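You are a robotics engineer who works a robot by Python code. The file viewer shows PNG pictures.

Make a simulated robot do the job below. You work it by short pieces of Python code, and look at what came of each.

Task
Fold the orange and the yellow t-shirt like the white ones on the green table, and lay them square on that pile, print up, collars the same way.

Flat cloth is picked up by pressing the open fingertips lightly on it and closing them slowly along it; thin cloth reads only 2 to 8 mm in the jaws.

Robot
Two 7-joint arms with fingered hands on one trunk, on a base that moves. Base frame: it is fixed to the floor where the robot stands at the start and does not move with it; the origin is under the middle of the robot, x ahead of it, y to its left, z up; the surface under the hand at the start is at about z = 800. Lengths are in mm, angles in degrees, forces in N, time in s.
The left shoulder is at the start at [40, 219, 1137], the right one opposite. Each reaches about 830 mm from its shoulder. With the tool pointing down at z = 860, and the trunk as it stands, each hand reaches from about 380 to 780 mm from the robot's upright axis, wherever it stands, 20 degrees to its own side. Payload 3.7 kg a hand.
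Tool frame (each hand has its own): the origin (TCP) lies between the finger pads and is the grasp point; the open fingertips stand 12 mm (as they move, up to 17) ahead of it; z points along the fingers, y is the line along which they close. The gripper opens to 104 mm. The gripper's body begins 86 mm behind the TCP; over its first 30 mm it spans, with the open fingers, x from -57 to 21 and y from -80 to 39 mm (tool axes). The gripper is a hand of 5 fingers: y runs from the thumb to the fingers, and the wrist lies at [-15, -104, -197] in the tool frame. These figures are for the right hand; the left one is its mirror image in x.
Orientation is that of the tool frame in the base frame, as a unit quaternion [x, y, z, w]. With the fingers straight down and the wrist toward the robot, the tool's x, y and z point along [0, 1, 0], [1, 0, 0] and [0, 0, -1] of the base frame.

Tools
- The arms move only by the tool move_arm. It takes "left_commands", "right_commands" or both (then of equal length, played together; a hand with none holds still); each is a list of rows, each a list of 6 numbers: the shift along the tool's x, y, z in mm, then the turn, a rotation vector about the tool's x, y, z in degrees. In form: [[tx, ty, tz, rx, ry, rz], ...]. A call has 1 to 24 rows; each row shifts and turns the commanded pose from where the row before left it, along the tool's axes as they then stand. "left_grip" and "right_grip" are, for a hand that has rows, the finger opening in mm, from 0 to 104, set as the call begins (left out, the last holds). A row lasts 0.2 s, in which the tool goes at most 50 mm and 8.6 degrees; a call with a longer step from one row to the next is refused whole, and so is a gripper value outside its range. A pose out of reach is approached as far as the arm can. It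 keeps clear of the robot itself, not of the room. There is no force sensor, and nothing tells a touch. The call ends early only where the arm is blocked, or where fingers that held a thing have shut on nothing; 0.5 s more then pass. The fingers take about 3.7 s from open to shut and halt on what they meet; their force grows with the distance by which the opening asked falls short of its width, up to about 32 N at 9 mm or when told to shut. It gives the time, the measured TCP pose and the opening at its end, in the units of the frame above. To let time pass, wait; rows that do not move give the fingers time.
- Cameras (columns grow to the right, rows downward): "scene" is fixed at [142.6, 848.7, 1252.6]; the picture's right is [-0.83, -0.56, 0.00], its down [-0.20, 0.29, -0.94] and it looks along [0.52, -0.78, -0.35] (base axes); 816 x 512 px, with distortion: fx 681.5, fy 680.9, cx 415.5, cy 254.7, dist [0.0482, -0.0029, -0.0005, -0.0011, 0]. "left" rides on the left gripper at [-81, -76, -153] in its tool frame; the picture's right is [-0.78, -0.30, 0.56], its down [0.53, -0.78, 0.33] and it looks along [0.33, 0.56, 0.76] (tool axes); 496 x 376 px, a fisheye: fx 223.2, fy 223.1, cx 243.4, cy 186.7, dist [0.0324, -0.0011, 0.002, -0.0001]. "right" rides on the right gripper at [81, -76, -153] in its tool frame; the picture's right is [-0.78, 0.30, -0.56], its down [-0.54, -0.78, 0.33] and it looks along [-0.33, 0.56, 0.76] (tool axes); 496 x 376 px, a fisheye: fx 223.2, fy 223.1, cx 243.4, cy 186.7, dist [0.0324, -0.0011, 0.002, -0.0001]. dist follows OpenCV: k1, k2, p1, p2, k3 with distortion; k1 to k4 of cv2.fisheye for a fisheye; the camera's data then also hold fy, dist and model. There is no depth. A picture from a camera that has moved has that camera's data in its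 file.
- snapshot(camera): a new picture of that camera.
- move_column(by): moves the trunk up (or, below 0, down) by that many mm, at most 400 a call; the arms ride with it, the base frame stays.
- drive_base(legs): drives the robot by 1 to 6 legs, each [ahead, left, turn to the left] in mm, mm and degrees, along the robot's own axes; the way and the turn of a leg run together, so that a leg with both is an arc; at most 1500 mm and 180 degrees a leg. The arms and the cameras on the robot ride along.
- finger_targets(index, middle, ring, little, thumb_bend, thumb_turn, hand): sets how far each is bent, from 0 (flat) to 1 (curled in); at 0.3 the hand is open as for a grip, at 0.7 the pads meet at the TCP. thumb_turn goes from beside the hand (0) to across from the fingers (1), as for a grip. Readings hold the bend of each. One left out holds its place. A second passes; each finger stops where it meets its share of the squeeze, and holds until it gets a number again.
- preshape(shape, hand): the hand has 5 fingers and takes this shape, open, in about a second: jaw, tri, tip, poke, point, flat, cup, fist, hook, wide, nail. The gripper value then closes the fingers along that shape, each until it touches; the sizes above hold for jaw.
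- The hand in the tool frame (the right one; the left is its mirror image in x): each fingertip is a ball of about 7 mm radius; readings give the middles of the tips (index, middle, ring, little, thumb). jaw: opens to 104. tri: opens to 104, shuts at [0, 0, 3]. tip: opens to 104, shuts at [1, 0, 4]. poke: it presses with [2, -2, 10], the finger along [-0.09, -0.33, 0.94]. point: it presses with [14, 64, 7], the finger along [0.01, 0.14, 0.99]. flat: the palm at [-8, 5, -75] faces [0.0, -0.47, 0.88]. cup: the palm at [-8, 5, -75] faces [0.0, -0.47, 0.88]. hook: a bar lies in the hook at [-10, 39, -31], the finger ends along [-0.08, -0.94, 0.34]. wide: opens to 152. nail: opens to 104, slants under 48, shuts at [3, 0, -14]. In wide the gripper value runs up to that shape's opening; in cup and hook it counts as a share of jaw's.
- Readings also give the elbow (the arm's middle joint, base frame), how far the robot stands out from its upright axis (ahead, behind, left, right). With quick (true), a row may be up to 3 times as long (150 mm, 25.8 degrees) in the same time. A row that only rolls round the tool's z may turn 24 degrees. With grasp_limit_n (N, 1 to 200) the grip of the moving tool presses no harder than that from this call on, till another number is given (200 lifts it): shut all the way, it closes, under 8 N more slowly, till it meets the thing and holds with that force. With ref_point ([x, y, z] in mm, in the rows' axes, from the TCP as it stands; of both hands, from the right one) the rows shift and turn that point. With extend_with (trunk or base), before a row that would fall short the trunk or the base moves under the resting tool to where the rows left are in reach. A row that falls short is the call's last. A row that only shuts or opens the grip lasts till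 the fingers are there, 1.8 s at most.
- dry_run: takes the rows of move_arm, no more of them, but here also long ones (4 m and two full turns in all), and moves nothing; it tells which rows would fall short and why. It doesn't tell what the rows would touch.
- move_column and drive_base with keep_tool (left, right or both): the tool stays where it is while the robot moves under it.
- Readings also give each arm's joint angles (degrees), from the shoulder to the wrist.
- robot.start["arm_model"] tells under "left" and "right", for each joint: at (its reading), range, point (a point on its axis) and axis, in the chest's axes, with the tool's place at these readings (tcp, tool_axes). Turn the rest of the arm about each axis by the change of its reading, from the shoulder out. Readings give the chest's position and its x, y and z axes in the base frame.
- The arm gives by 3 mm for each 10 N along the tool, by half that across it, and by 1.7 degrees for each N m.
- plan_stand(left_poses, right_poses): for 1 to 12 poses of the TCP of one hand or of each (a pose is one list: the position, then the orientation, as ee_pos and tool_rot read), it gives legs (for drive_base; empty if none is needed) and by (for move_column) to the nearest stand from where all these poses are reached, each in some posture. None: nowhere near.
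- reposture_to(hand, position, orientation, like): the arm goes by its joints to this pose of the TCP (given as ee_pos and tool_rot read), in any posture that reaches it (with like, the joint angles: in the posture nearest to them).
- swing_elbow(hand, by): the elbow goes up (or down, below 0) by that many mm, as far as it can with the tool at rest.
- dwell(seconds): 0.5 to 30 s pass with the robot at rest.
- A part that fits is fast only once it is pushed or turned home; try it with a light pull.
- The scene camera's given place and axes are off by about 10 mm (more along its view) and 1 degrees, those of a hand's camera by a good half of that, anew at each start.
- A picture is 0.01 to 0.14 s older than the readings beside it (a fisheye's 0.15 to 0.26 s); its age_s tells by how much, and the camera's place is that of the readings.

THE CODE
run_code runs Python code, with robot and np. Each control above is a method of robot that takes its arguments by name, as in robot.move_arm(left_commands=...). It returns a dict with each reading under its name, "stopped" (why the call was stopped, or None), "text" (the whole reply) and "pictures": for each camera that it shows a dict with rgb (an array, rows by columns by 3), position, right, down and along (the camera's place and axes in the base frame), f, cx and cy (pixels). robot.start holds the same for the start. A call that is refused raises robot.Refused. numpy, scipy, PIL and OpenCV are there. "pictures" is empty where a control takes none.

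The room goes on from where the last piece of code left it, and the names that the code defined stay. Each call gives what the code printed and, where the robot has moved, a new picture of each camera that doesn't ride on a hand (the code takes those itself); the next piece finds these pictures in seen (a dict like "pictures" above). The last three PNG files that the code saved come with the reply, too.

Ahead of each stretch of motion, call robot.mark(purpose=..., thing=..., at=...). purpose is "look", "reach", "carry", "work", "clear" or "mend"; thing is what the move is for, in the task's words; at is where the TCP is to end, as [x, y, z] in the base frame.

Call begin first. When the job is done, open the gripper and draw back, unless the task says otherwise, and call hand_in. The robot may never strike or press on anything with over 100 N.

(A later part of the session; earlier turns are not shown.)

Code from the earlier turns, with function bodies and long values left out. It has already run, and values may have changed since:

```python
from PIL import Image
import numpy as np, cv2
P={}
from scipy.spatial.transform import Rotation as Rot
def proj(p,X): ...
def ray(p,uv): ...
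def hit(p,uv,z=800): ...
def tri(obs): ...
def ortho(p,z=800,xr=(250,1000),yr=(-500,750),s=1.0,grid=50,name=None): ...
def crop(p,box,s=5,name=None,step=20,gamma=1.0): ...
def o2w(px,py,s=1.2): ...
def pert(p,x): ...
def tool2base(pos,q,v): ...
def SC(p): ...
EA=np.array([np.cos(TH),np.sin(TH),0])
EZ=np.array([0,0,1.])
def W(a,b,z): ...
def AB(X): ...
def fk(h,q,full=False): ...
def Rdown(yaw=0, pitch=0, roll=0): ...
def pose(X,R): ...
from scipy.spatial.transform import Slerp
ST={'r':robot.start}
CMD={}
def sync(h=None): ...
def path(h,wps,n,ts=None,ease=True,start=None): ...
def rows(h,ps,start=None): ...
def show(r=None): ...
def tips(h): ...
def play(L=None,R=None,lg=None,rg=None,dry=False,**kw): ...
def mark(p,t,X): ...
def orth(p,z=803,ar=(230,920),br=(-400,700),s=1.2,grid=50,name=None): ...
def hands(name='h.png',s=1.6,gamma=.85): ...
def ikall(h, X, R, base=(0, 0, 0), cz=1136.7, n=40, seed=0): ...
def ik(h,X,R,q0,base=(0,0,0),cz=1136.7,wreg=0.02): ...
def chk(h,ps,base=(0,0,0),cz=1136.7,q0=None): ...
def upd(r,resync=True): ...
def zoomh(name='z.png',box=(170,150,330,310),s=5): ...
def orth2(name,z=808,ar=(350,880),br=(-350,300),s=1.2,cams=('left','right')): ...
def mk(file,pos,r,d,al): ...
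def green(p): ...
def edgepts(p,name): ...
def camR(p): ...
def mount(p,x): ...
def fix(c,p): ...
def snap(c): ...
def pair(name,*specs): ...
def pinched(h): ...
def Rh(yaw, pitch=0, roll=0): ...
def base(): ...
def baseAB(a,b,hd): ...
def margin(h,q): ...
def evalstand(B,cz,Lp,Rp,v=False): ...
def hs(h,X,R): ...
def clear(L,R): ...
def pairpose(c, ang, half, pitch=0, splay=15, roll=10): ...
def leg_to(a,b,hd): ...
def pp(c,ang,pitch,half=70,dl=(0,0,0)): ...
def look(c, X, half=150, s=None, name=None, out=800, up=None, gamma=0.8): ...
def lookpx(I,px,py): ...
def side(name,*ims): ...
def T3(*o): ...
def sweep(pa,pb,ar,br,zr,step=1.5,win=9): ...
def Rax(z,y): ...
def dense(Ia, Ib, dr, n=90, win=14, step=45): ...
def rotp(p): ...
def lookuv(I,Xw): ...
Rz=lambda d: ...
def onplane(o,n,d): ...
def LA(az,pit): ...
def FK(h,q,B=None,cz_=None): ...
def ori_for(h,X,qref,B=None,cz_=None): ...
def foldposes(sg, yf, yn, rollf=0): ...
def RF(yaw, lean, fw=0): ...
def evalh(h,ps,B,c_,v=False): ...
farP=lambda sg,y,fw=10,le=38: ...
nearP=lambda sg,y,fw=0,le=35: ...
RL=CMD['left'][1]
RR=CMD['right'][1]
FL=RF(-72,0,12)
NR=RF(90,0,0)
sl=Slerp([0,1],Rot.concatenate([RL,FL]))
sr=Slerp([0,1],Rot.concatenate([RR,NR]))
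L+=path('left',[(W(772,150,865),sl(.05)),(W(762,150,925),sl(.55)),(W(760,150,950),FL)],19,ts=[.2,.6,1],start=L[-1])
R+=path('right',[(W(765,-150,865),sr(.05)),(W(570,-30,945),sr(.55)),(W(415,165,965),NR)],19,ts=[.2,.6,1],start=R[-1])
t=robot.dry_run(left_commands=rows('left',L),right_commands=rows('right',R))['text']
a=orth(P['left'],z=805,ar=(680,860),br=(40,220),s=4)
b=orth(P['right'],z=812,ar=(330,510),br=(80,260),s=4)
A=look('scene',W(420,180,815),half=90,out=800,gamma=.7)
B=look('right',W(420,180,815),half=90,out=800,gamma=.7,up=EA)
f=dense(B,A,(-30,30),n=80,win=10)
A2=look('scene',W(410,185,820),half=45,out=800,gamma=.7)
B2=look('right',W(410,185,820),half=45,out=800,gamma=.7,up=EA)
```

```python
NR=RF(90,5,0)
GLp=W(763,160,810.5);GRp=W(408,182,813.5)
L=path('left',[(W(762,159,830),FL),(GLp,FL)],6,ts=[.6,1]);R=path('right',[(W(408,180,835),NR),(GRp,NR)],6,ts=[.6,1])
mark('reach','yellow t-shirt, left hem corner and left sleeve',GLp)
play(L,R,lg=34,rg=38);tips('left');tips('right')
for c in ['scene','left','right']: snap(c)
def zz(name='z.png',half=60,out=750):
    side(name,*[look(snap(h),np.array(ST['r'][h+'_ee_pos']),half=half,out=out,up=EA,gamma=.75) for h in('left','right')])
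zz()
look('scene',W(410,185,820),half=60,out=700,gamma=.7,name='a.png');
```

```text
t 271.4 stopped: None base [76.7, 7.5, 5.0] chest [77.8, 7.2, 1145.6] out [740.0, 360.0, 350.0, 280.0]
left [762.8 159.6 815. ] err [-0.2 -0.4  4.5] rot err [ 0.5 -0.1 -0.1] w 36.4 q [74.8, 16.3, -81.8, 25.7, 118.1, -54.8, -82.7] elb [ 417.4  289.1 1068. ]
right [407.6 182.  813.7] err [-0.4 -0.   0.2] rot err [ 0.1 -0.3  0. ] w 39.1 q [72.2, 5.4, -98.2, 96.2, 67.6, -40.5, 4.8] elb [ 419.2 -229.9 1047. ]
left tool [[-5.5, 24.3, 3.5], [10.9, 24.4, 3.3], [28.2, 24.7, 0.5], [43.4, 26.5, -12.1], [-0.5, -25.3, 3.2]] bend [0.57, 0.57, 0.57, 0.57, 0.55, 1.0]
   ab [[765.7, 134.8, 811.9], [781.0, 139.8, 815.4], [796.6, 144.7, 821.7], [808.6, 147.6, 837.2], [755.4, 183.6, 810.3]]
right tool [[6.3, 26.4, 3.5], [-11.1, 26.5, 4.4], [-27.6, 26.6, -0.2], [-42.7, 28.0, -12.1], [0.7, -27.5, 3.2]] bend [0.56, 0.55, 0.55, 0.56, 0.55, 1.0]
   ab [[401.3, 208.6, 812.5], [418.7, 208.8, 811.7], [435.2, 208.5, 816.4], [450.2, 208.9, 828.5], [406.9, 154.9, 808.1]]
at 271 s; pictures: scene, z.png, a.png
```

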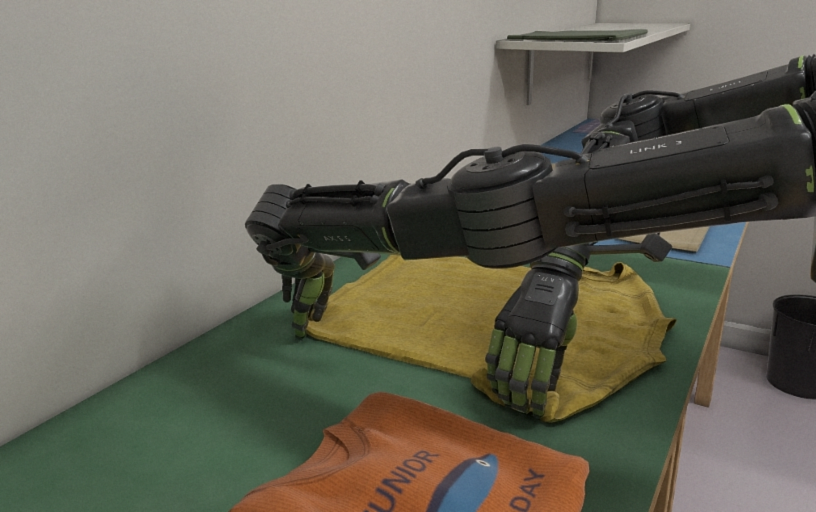

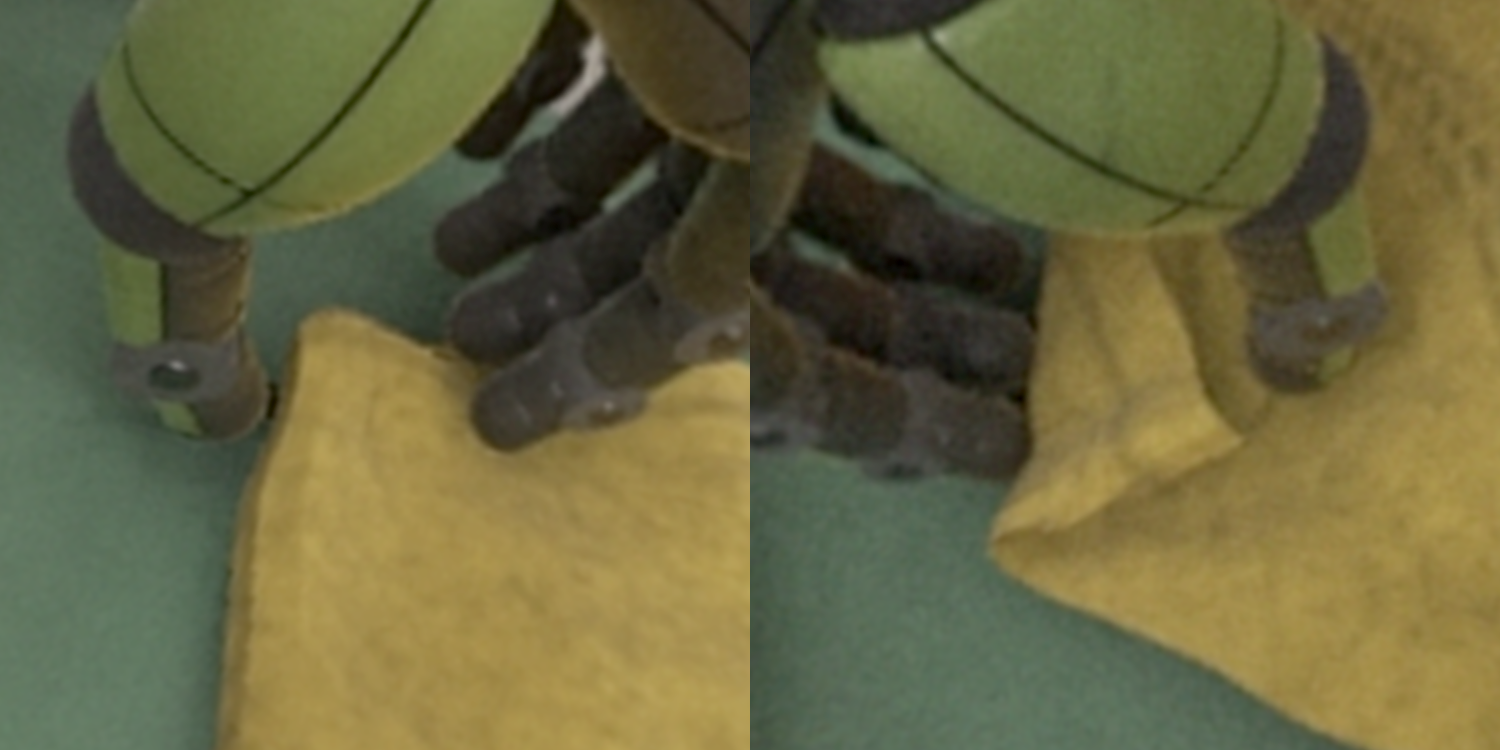

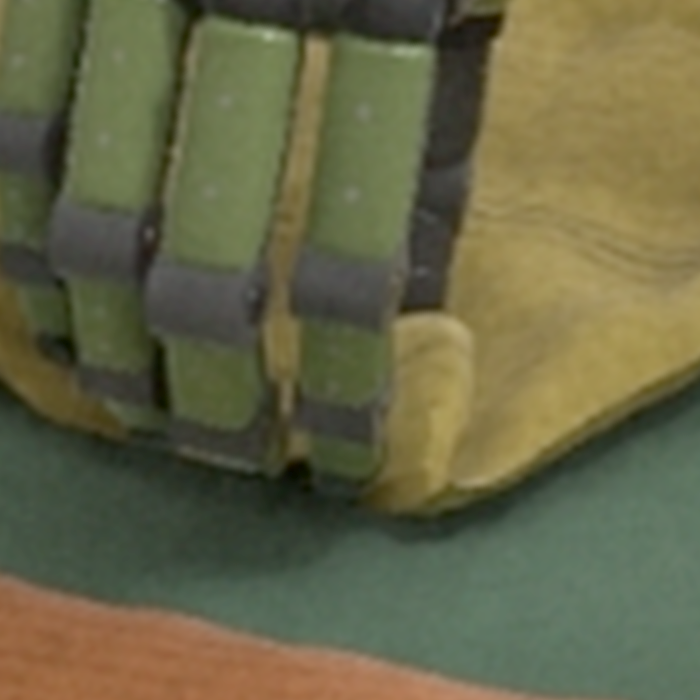

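```python
y=FL.apply([0,1,0]);y[2]=0
L=path('left',[(GLp+y*16+EZ*.5,FL)],6,ease=False);L+=[L[-1]]*2
R=path('right',[(W(408,180,816.5),NR),(W(408,176,818.5),NR)],6,ts=[.4,1],ease=False);R+=[R[-1]]*2
play(L,R,lg=0,rg=0,grasp_limit_n=11);tips('left');tips('right');print(pinched('left'),pinched('right'))
zz();look(snap('scene'),W(410,185,820),half=60,out=700,gamma=.7,name='a.png');
```

```text
t 273.5 stopped: None base [76.8, 7.5, 4.9] chest [78.7, 7.5, 1145.7] out [740.0, 360.0, 320.0, 290.0]
left [768.6 144.  814.6] err [ 0.8 -0.7  3.6] rot err [ 0.5 -0.1 -0.2] w 3.4 q [75.1, 12.0, -80.9, 19.9, 118.0, -55.6, -84.4] elb [ 422.4  265.4 1068.9]
right [408.1 176.3 817.6] err [ 0.1  0.3 -0.9] rot err [ 0.2 -0.2  0.1] w 0.0 q [72.6, 6.5, -97.9, 97.6, 67.7, -40.9, 5.1] elb [ 419.7 -236.3 1049. ]
left tool [[-5.7, 0.2, 2.8], [10.7, 1.1, 2.7], [27.7, -0.6, 0.1], [41.7, 1.2, -12.6], [1.0, -20.0, 3.2]] bend [0.71, 0.72, 0.72, 0.72, 0.62, 1.0]
   ab [[764.0, 142.1, 810.7], [779.5, 146.3, 814.2], [794.3, 153.0, 820.1], [805.2, 155.5, 835.5], [764.3, 163.4, 810.5]]
right tool [[7.6, 5.1, 4.4], [-11.5, 2.0, 5.1], [-27.8, -0.6, 0.1], [-42.9, 2.5, -11.8], [-0.3, -8.5, 5.5]] bend [0.68, 0.71, 0.72, 0.72, 0.7, 1.0]
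   ab [[400.5, 181.8, 813.6], [419.6, 178.8, 812.7], [435.9, 175.8, 817.6], [450.9, 177.8, 829.8], [408.4, 168.3, 811.4]]
(np.float64(20.2), np.float64(21.1)) (np.float64(13.6), np.float64(10.5))
at 274 s; pictures: scene, z.png, a.png
```

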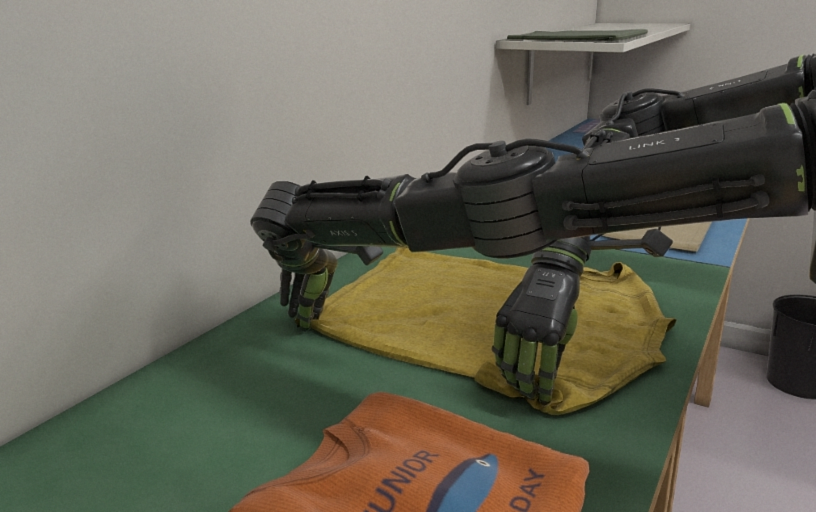

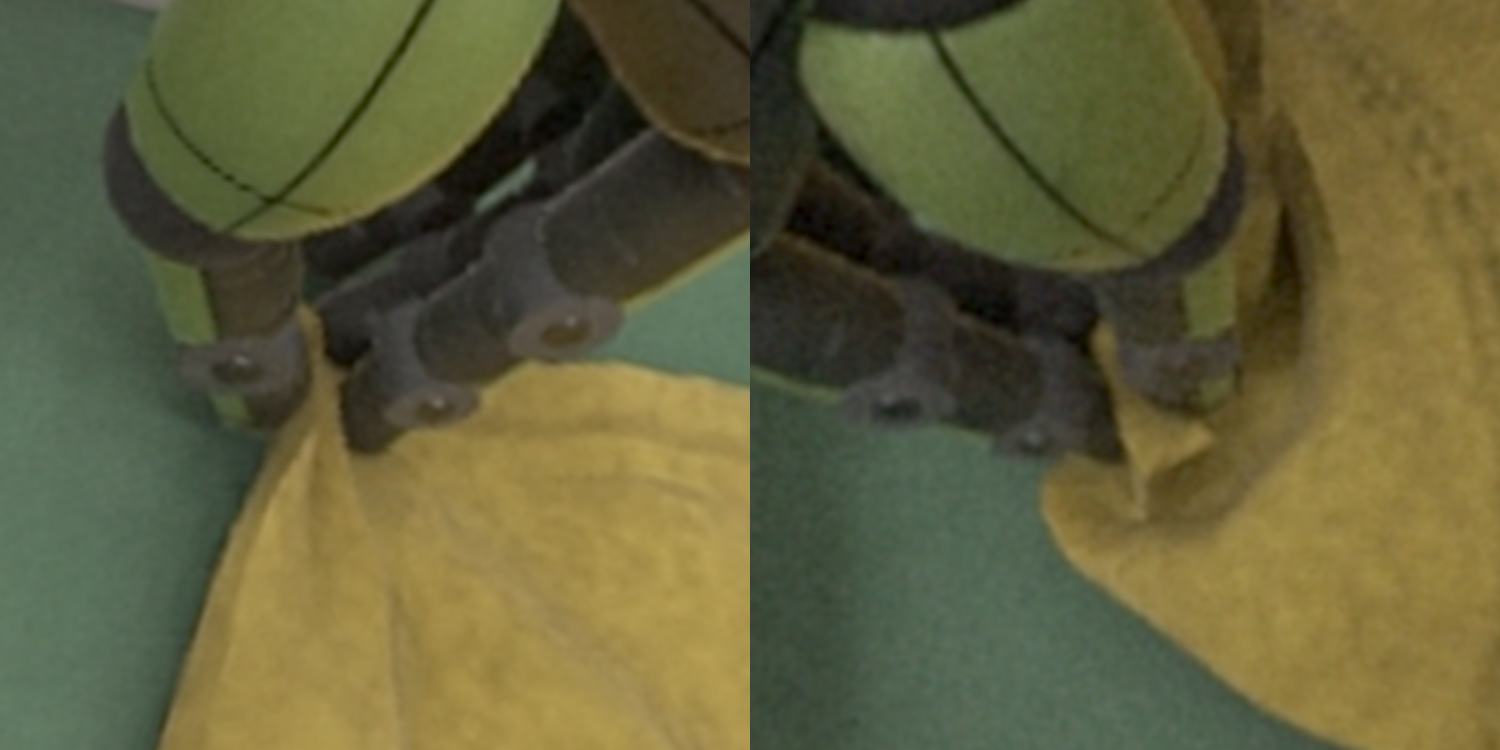

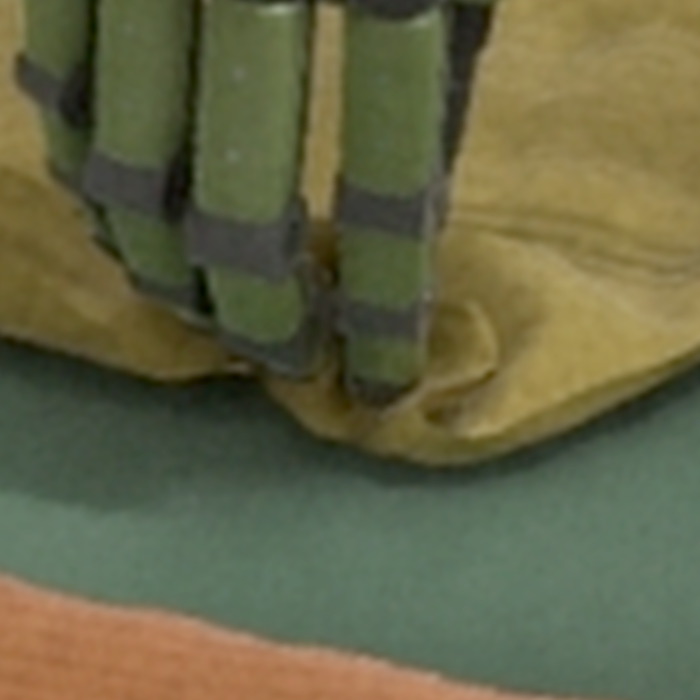

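```python
Lw=[(W(767,138,843),RF(-72,4,13)),(W(766,108,862),RF(-72,15,16)),(W(766,76,855),RF(-72,27,18)),(W(766,58,842),RF(-72,34,20))]
Rw=[(W(408,168,882),RF(90,7,0)),(W(408,112,930),RF(90,15,0)),(W(408,30,915),RF(90,26,0)),(W(408,-28,868),RF(90,33,0))]
ts=[.25,.52,.8,1]
L=path('left',Lw,15,ts);R=path('right',Rw,15,ts)
print(clear(L,R))
t=robot.dry_run(left_commands=rows('left',L),right_commands=rows('right',R))['text'];print(t[:300])
if 'every row' in t:
    mark('work','yellow t-shirt, fold the left side in',W(766,40,832))
    play(L,R);print(pinched('left'),pinched('right'))
    hands('h.png');snap('scene')
    orth2('o.png',z=805,ar=(260,840),br=(-290,220),s=1.03,cams=('left','right','scene'))
```

```text
[137, 136, 134, 133, 131, 130, 129, 127, 126, 126, 127, 128, 130, 134, 136]
every row is in reach
left fingertips at the last pose, as now bent (base frame): [[754.0, 127.0, 836.0], [767.0, 130.0, 842.0], [783.0, 130.0, 852.0], [792.0, 123.0, 867.0], [754.0, 140.0, 845.0]]
right fingertips at the last pose, as now bent (base frame): [[404.0, 14.0, 866.0], [420.0, 12.0, 864.
t 278.2 stopped: None base [76.8, 7.5, 4.9] chest [80.5, 5.6, 1145.5] out [730.0, 350.0, 280.0, 540.0]
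left [766.1  57.9 839.7] err [ 0.1 -0.1 -2.3] rot err [ 0.5  0.1 -0.2] w 0.0 q [85.5, -2.0, -109.0, 33.2, 90.1, -51.5, -46.9] elb [ 432.5  188.3 1115.1]
right [408.7 -27.3 866.8] err [ 0.7  0.7 -1.2] rot err [-0.1  0.1 -0.1] w 0.0 q [48.2, 55.0, -74.4, 118.4, 120.4, -30.8, -66.8] elb [ 268.4 -468.7 1017.8]
(np.float64(15.899999999999999), np.float64(14.899999999999999)) (np.float64(11.6), np.float64(8.6))
at 278 s; pictures: scene, h.png, o.png
```

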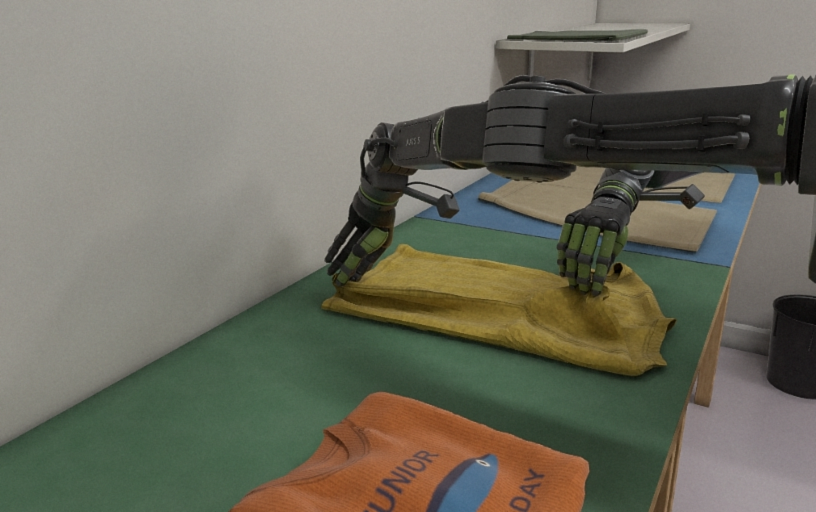

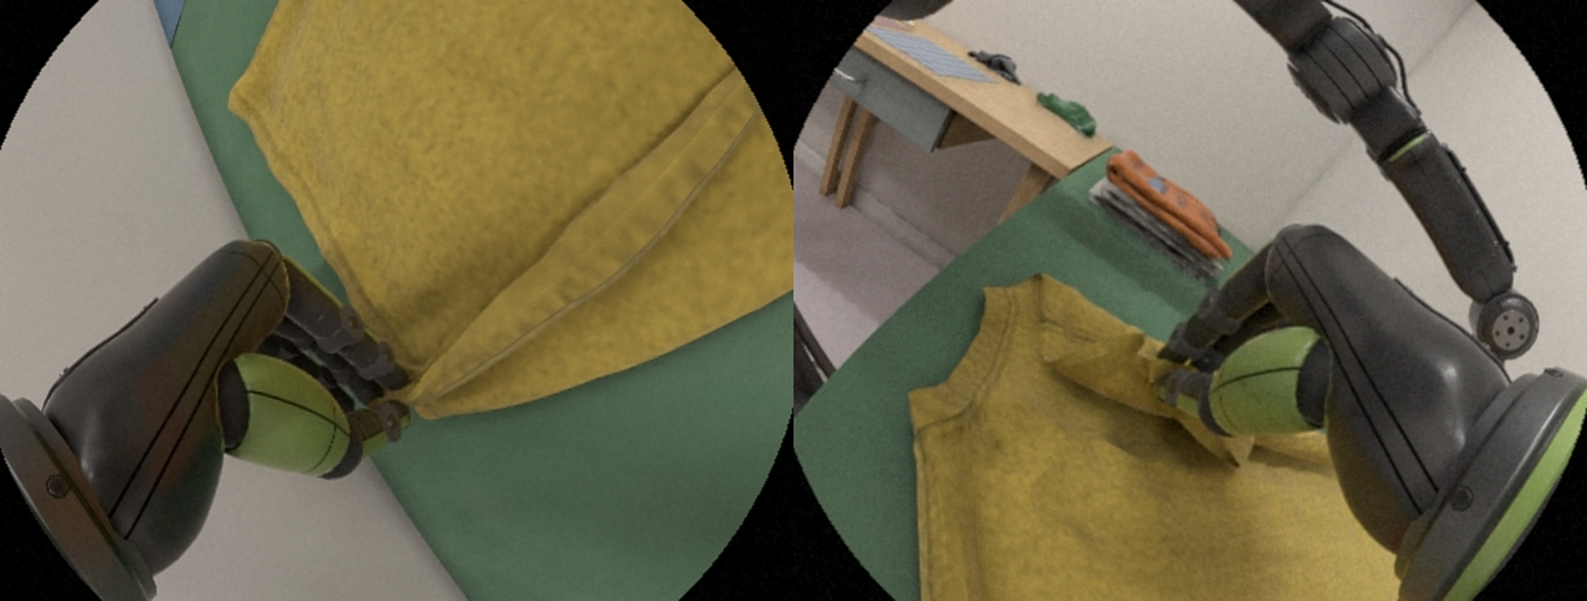

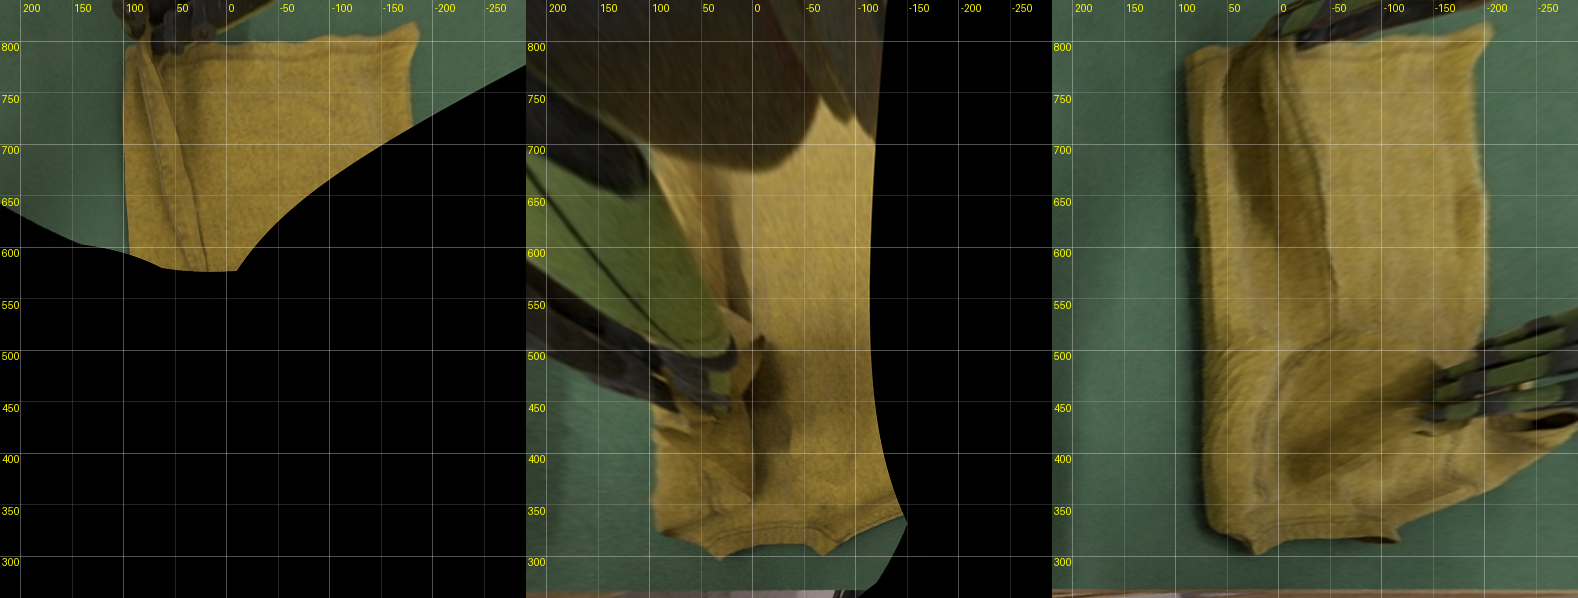

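```python
orth(P['scene'],z=809,ar=(270,840),br=(-300,150),s=1.8,name='o.png')
Image.fromarray(P['scene']['rgb']).crop((300,220,700,400)).resize((1600,720),Image.LANCZOS).save('s.png')
A=look('scene',W(330,0,810),half=120,out=800,gamma=.7);B=look('right',W(330,0,810),half=120,out=800,gamma=.7,up=EA);side('ab.png',A,B)
```

```text
at 278 s; pictures: o.png, s.png, ab.png
```

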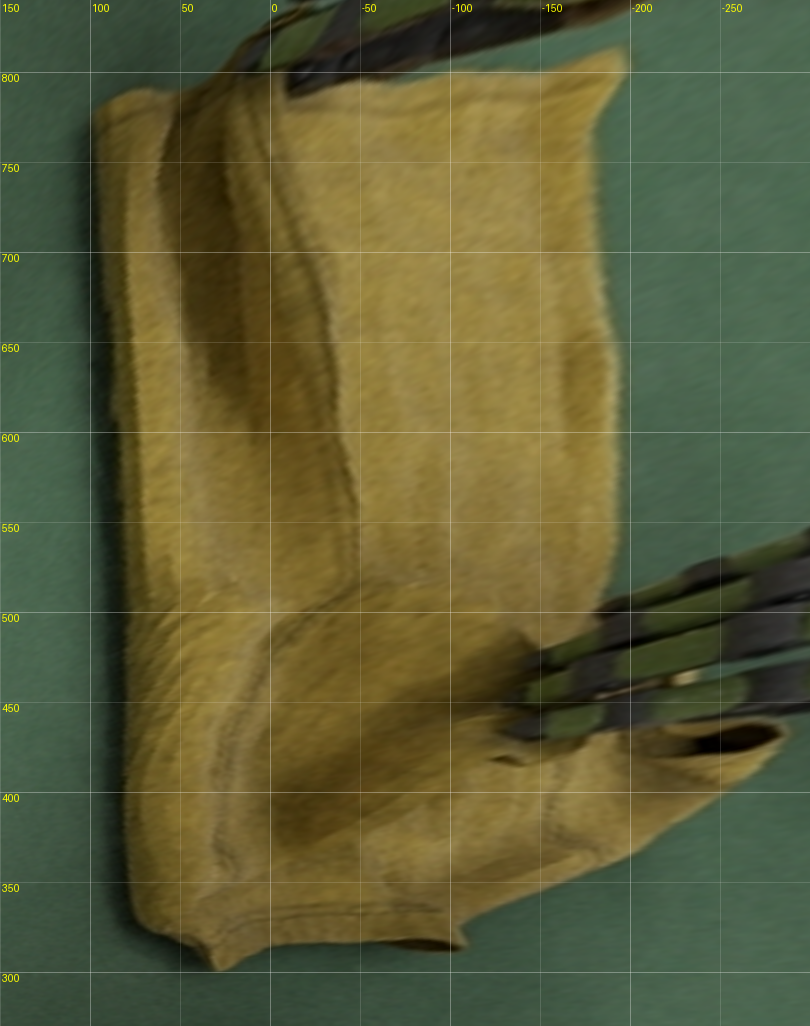

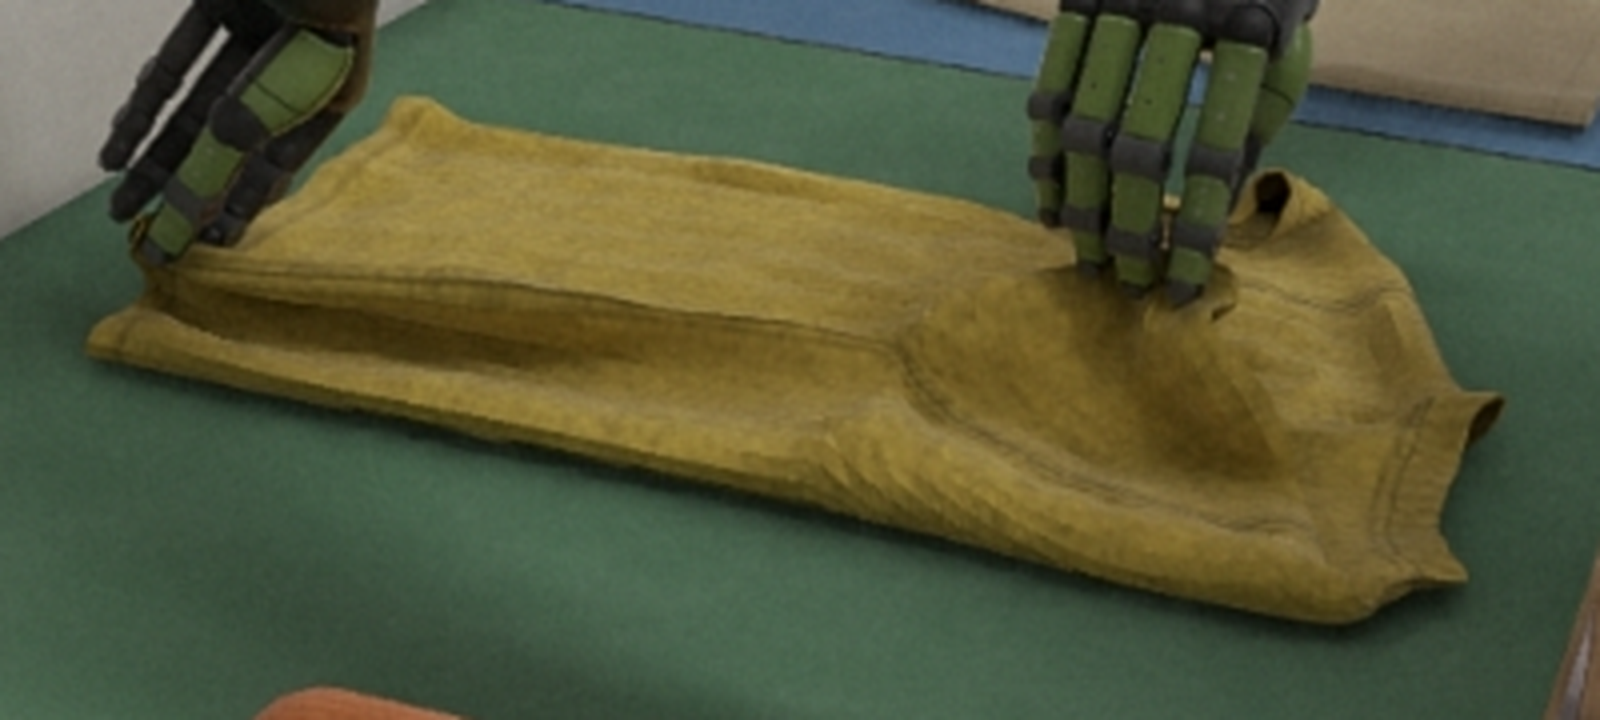

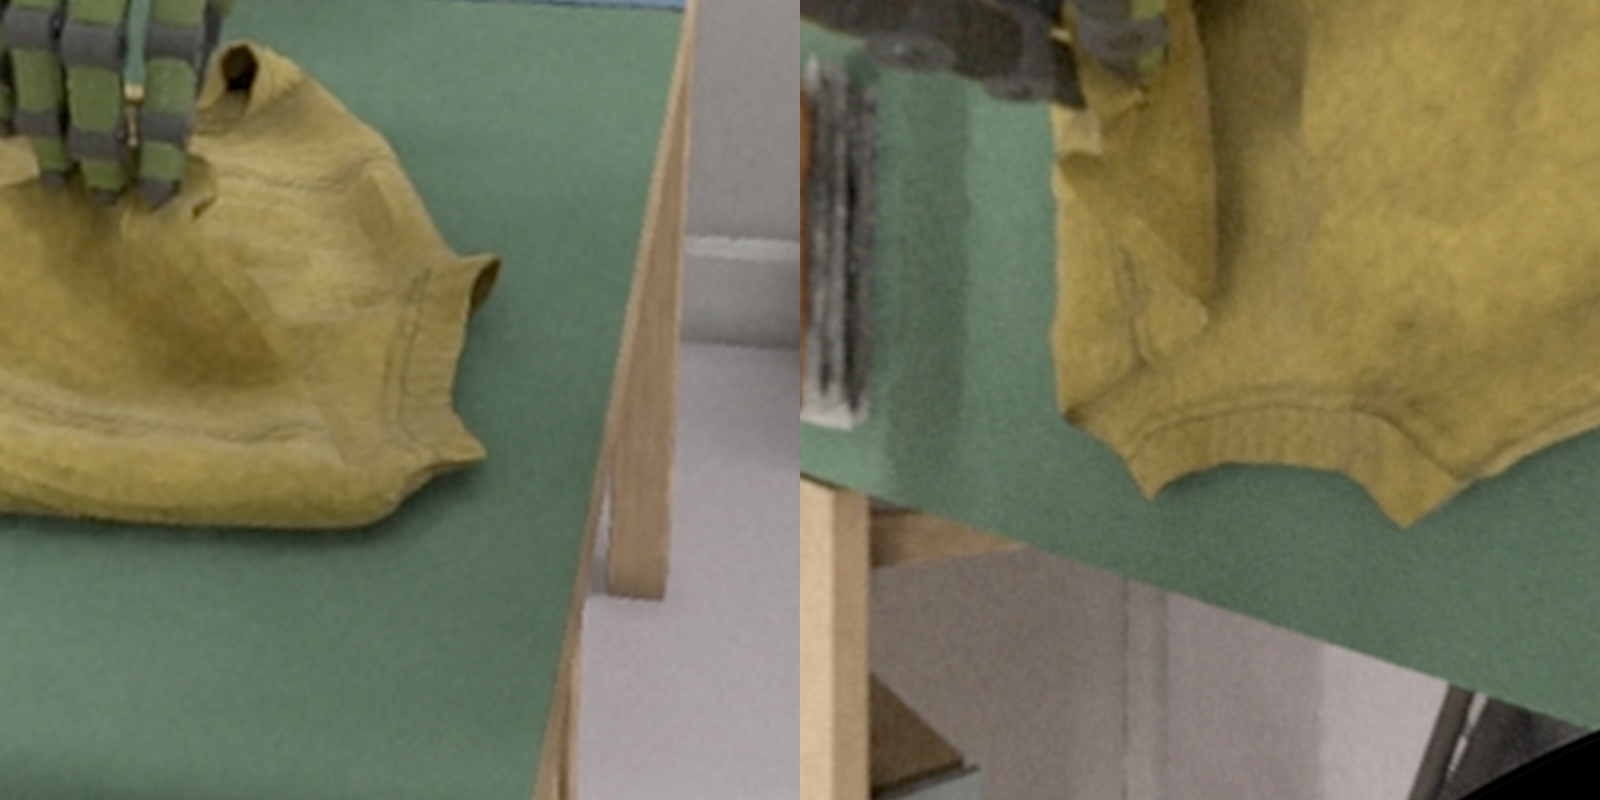

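```python
print(T3(lookpx(A,485,457),lookpx(B,353,499)),T3(lookpx(A,500,258),lookpx(B,608,527)))
L=path('left',[(W(766,39,832),RF(-72,40,21))],4);R=path('right',[(W(408,-49,831),RF(90,42,0))],4)
play(L,R)
FR=RF(72,0,12);NL=RF(-90,-5,0)
lL=CMD['left'][1];rR=CMD['right'][1]
sl=Slerp([0,1],Rot.concatenate([lL,NL]));sr=Slerp([0,1],Rot.concatenate([rR,FR]))
L=[CMD['left']]*3+path('left',[(W(762,18,850),sl(.08)),(W(700,25,915),sl(.35)),(W(545,-40,935),sl(.7)),(W(425,-205,895),NL)],21,ts=[.14,.38,.68,1])
R=[CMD['right']]*3+path('right',[(W(408,-74,850),sr(.08)),(W(470,-190,915),sr(.35)),(W(660,-235,915),sr(.75)),(W(768,-160,868),FR)],21,ts=[.14,.38,.68,1])
print(clear(L,R));play(L,R,dry=True)
Bs=base();chk('left',L[3::5],Bs,1145);chk('right',R[3::5],Bs,1145);
```

```text
([298.8, 26.9, 807.4], [2.0, 2.0]) ([306.8, -79.9, 821.7], [2.4, 2.4])
t 279.7 stopped: None base [76.8, 7.5, 4.9] chest [80.1, 5.4, 1144.3] out [730.0, 360.0, 280.0, 540.0]
left [765.9  38.9 829.5] err [-0.1 -0.1 -2.5] rot err [ 0.5 -0.1 -0. ] w 0.0 q [81.6, -11.7, -106.8, 19.5, 84.1, -54.5, -50.7] elb [ 420.8  135.1 1094.7]
right [408.9 -47.9 829.3] err [ 0.9  1.1 -1.7] rot err [-0.1 -0.1  0. ] w 0.0 q [30.9, 54.0, -62.6, 109.0, 138.4, -38.6, -94.5] elb [ 228.6 -466.1  976.9]
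[140, 140, 140, 140, 141, 144, 151, 157, 166, 178, 188, 174, 140, 110, 94, 98, 111, 126, 139, 119, 106, 108, 114, 118]
left_commands 24 max step 36.8 3.0
right_commands 24 max step 38.8 3.1
every row is in reach
left fingertips at the last pose, as now bent (base frame): [[435.0, -167.0, 888.0], [452.0, -164.0, 887.0], [469.0, -164.0, 891.0], [483.0, -163.0, 903.0], [440.0, -150.0, 887.0]]
right fingertips at the last pose, as now bent (base frame): [[777.0, -85.0, 863.0], [792.0, -92.0, 866.0], [807.0, -96.0, 873.0], [819.0, -98.0, 888.0], [780.0, -98.0, 863.0]]
left [765.4  33.6 834.2] [ 79. -16. -96.   9.  78. -55. -58.] err 0.6 elbow [ 411.  111. 1090.]
left [735.9  21.2 889.1] [ 85.  -0. -90.  40.  80. -64. -47.] err 0.0 elbow [ 434.  198. 1121.]
left [625.4   5.3 929.2] [ 86.  18. -85.  78.  85. -67. -30.] err 0.0 elbow [ 425.  299. 1128.]
left [500.7 -82.1 929.9] [ 82.  17. -82.  98.  83. -62. -10.] err 0.0 elbow [ 424.  295. 1104.]
left [ 425. -205.  895.] [ 74.   2. -85.  94.  74. -53.   1.] err 0.0 elbow [ 424.  209. 1062.]
right [407.9 -51.5 833.5] [ 20.  50. -47. 109. 126. -46. -85.] err 0.0 elbow [ 202. -452.  947.]
right [ 431.8 -142.4  892.9] [ 16.  61. -28. 115. 123. -54. -71.] err 0.0 elbow [ 178. -491.  994.]
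right [ 564.3 -218.5  915. ] [ 41.  53. -33.  91. 110. -70. -64.] err 0.0 elbow [ 259. -466. 1006.]
right [ 703.9 -227.5  908. ] [ 65.  34. -46.  55.  96. -74. -71.] err 0.0 elbow [ 366. -386. 1043.]
right [ 768. -160.  868.] [ 73.  15. -52.  28.  88. -65. -76.] err 0.0 elbow [ 417. -286. 1068.]
at 280 s; pictures: scene
```

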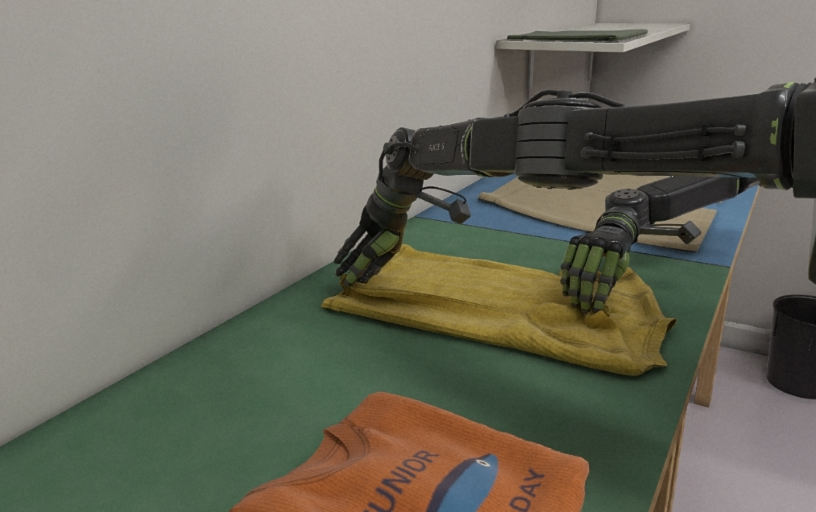

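```python
mark('reach','yellow t-shirt, right hem corner and right sleeve',W(768,-160,868))
play(L,R,lg=36,rg=34)
hands('h.png');snap('scene')
a=orth(P['right'],z=805,ar=(690,870),br=(-250,-70),s=4);b=orth(P['left'],z=812,ar=(340,520),br=(-300,-120),s=4);side('o.png',a,b)
A=look('scene',W(440,-220,815),half=90,out=800,gamma=.7);B=look('left',W(440,-220,815),half=90,out=800,gamma=.7,up=EA);side('ab.png',A,B)
```

```text
t 286.5 stopped: None base [76.7, 7.5, 4.9] chest [80.9, 5.6, 1145.9] out [750.0, 350.0, 280.0, 370.0]
left [ 423.3 -204.1  891.2] err [-1.7  0.9 -3.8] rot err [ 0.3 -0.2 -0.4] w 34.7 q [79.5, 2.2, -91.1, 94.9, 76.6, -47.7, 3.5] elb [ 430.3  210.7 1088.1]
right [ 769.1 -159.7  867.4] err [ 1.1  0.3 -0.6] rot err [-0.1  0.1  0.2] w 34.9 q [76.5, 18.1, -69.6, 31.2, 104.1, -60.7, -75.0] elb [ 418.1 -300.4 1080.9]
at 287 s; pictures: scene, h.png, o.png, ab.png
```

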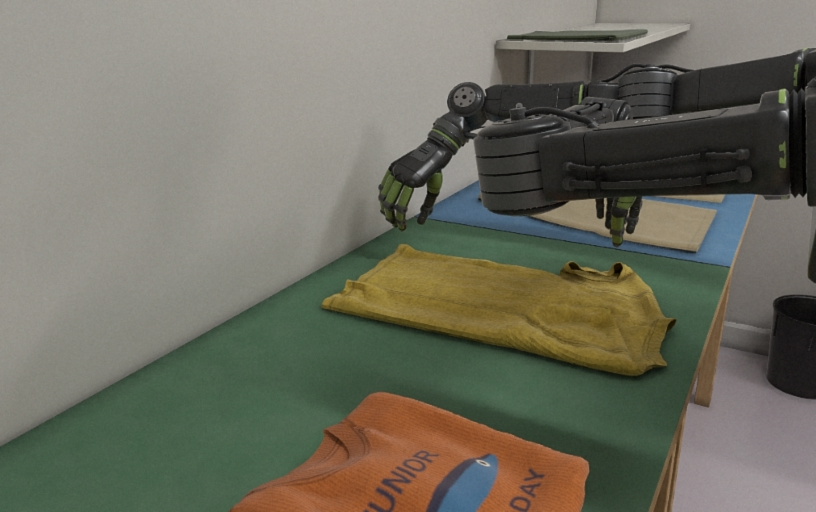

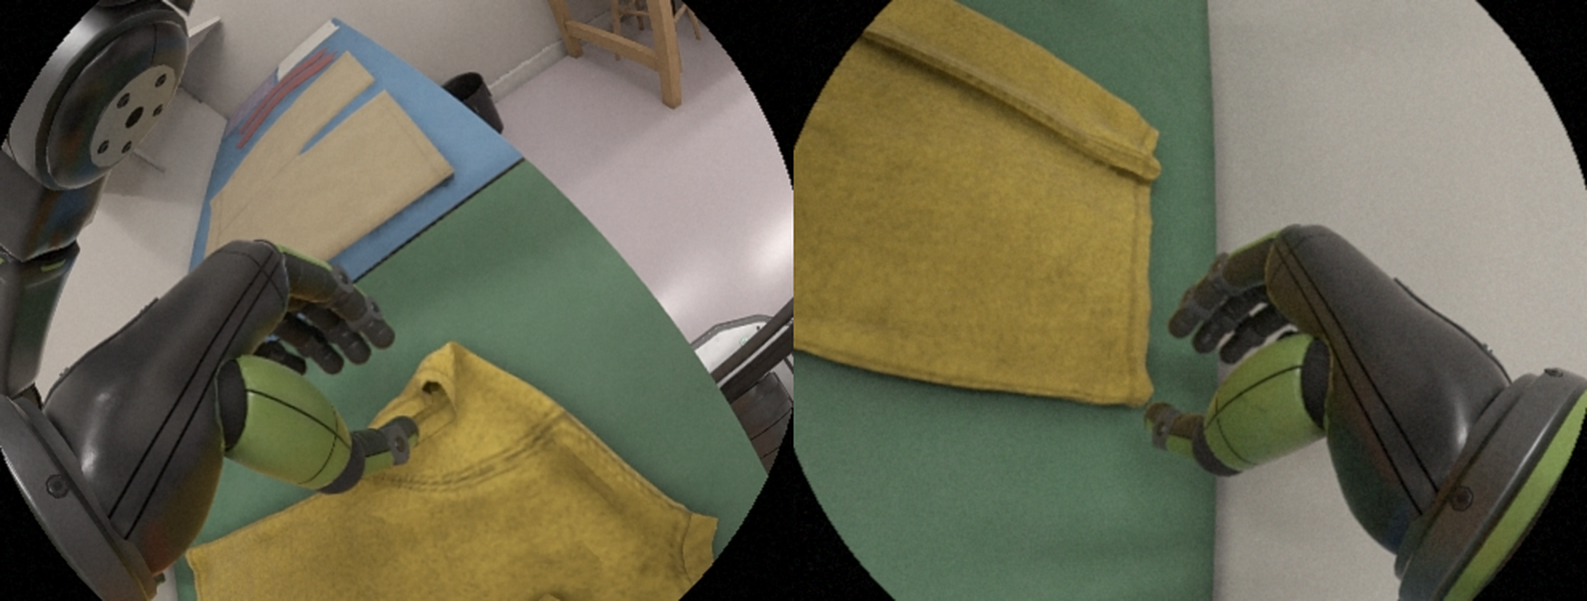

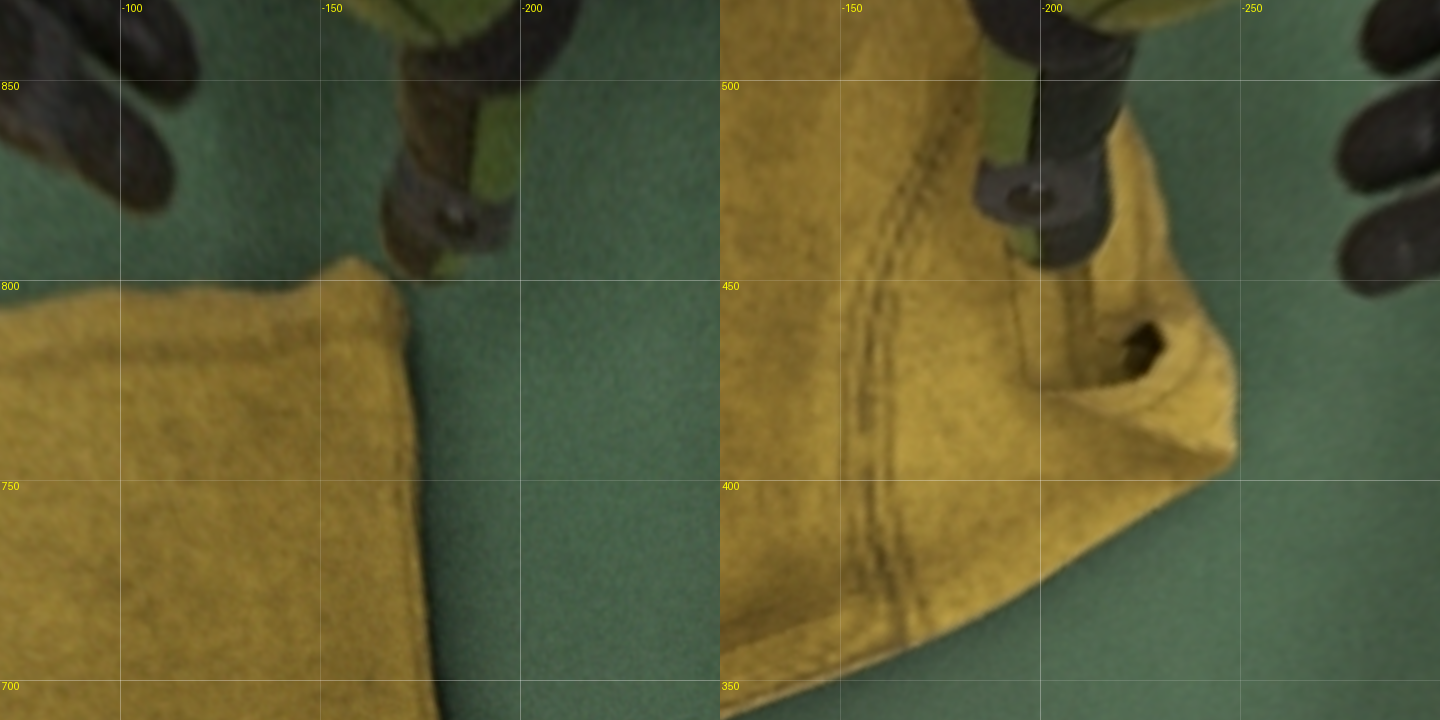

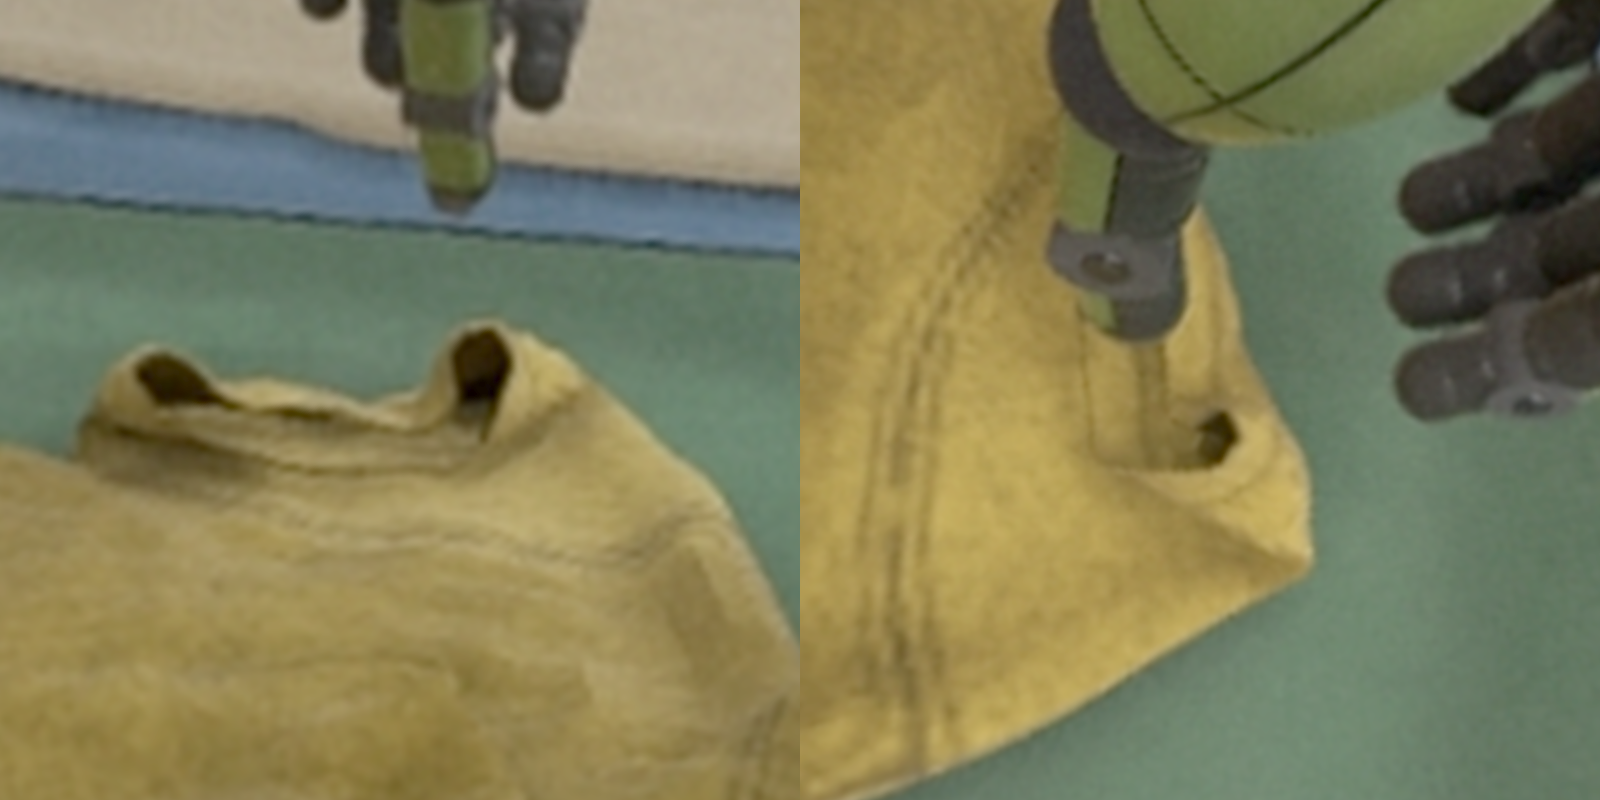

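```python
print('loop top',T3(lookpx(A,478,330),lookpx(B,432,425)))
print('lip corner',T3(lookpx(A,485,442),lookpx(B,300,463)))
print('nose',T3(lookpx(A,583,385),lookpx(B,508,572)))
print('upper lip',T3(lookpx(A,400,428),lookpx(B,368,395)))
print('lower lip',T3(lookpx(A,370,473),lookpx(B,285,380)))
print('seam',T3(lookpx(A,620,560),lookpx(B,100,650)))
r=ST['r'];tp=tool2base(r['left_ee_pos'],r['left_tool_rot'],r['left_fingertips'])
for t in tp: print(AB(t),np.round(lookuv(A,t)),np.round(lookuv(B,t)))
orth2('o.png',z=808,ar=(270,840),br=(-290,150),s=1.2,cams=('left','right','scene'))
```

```text
loop top ([423.9, -218.1, 834.9], [2.4, 2.4])
lip corner ([417.9, -196.0, 817.3], [2.6, 2.6])
nose ([403.7, -248.6, 810.6], [0.5, 0.5])
upper lip ([439.9, -213.5, 811.3], [1.5, 1.5])
lower lip ([442.2, -195.1, 807.6], [1.1, 1.1])
seam ([379.9, -160.9, 806.9], [1.1, 1.1])
[ 417.4 -229.4  889.7] [509.  78.] [634. 374.]
[ 434.  -229.8  889.1] [436.  75.] [626. 287.]
[ 449.7 -229.3  892. ] [366.  59.] [626. 199.]
[ 466.3 -231.2  905.8] [295.  -8.] [674.  77.]
[ 423.5 -179.2  885.9] [434. 166.] [341. 292.]
at 287 s; pictures: o.png
```

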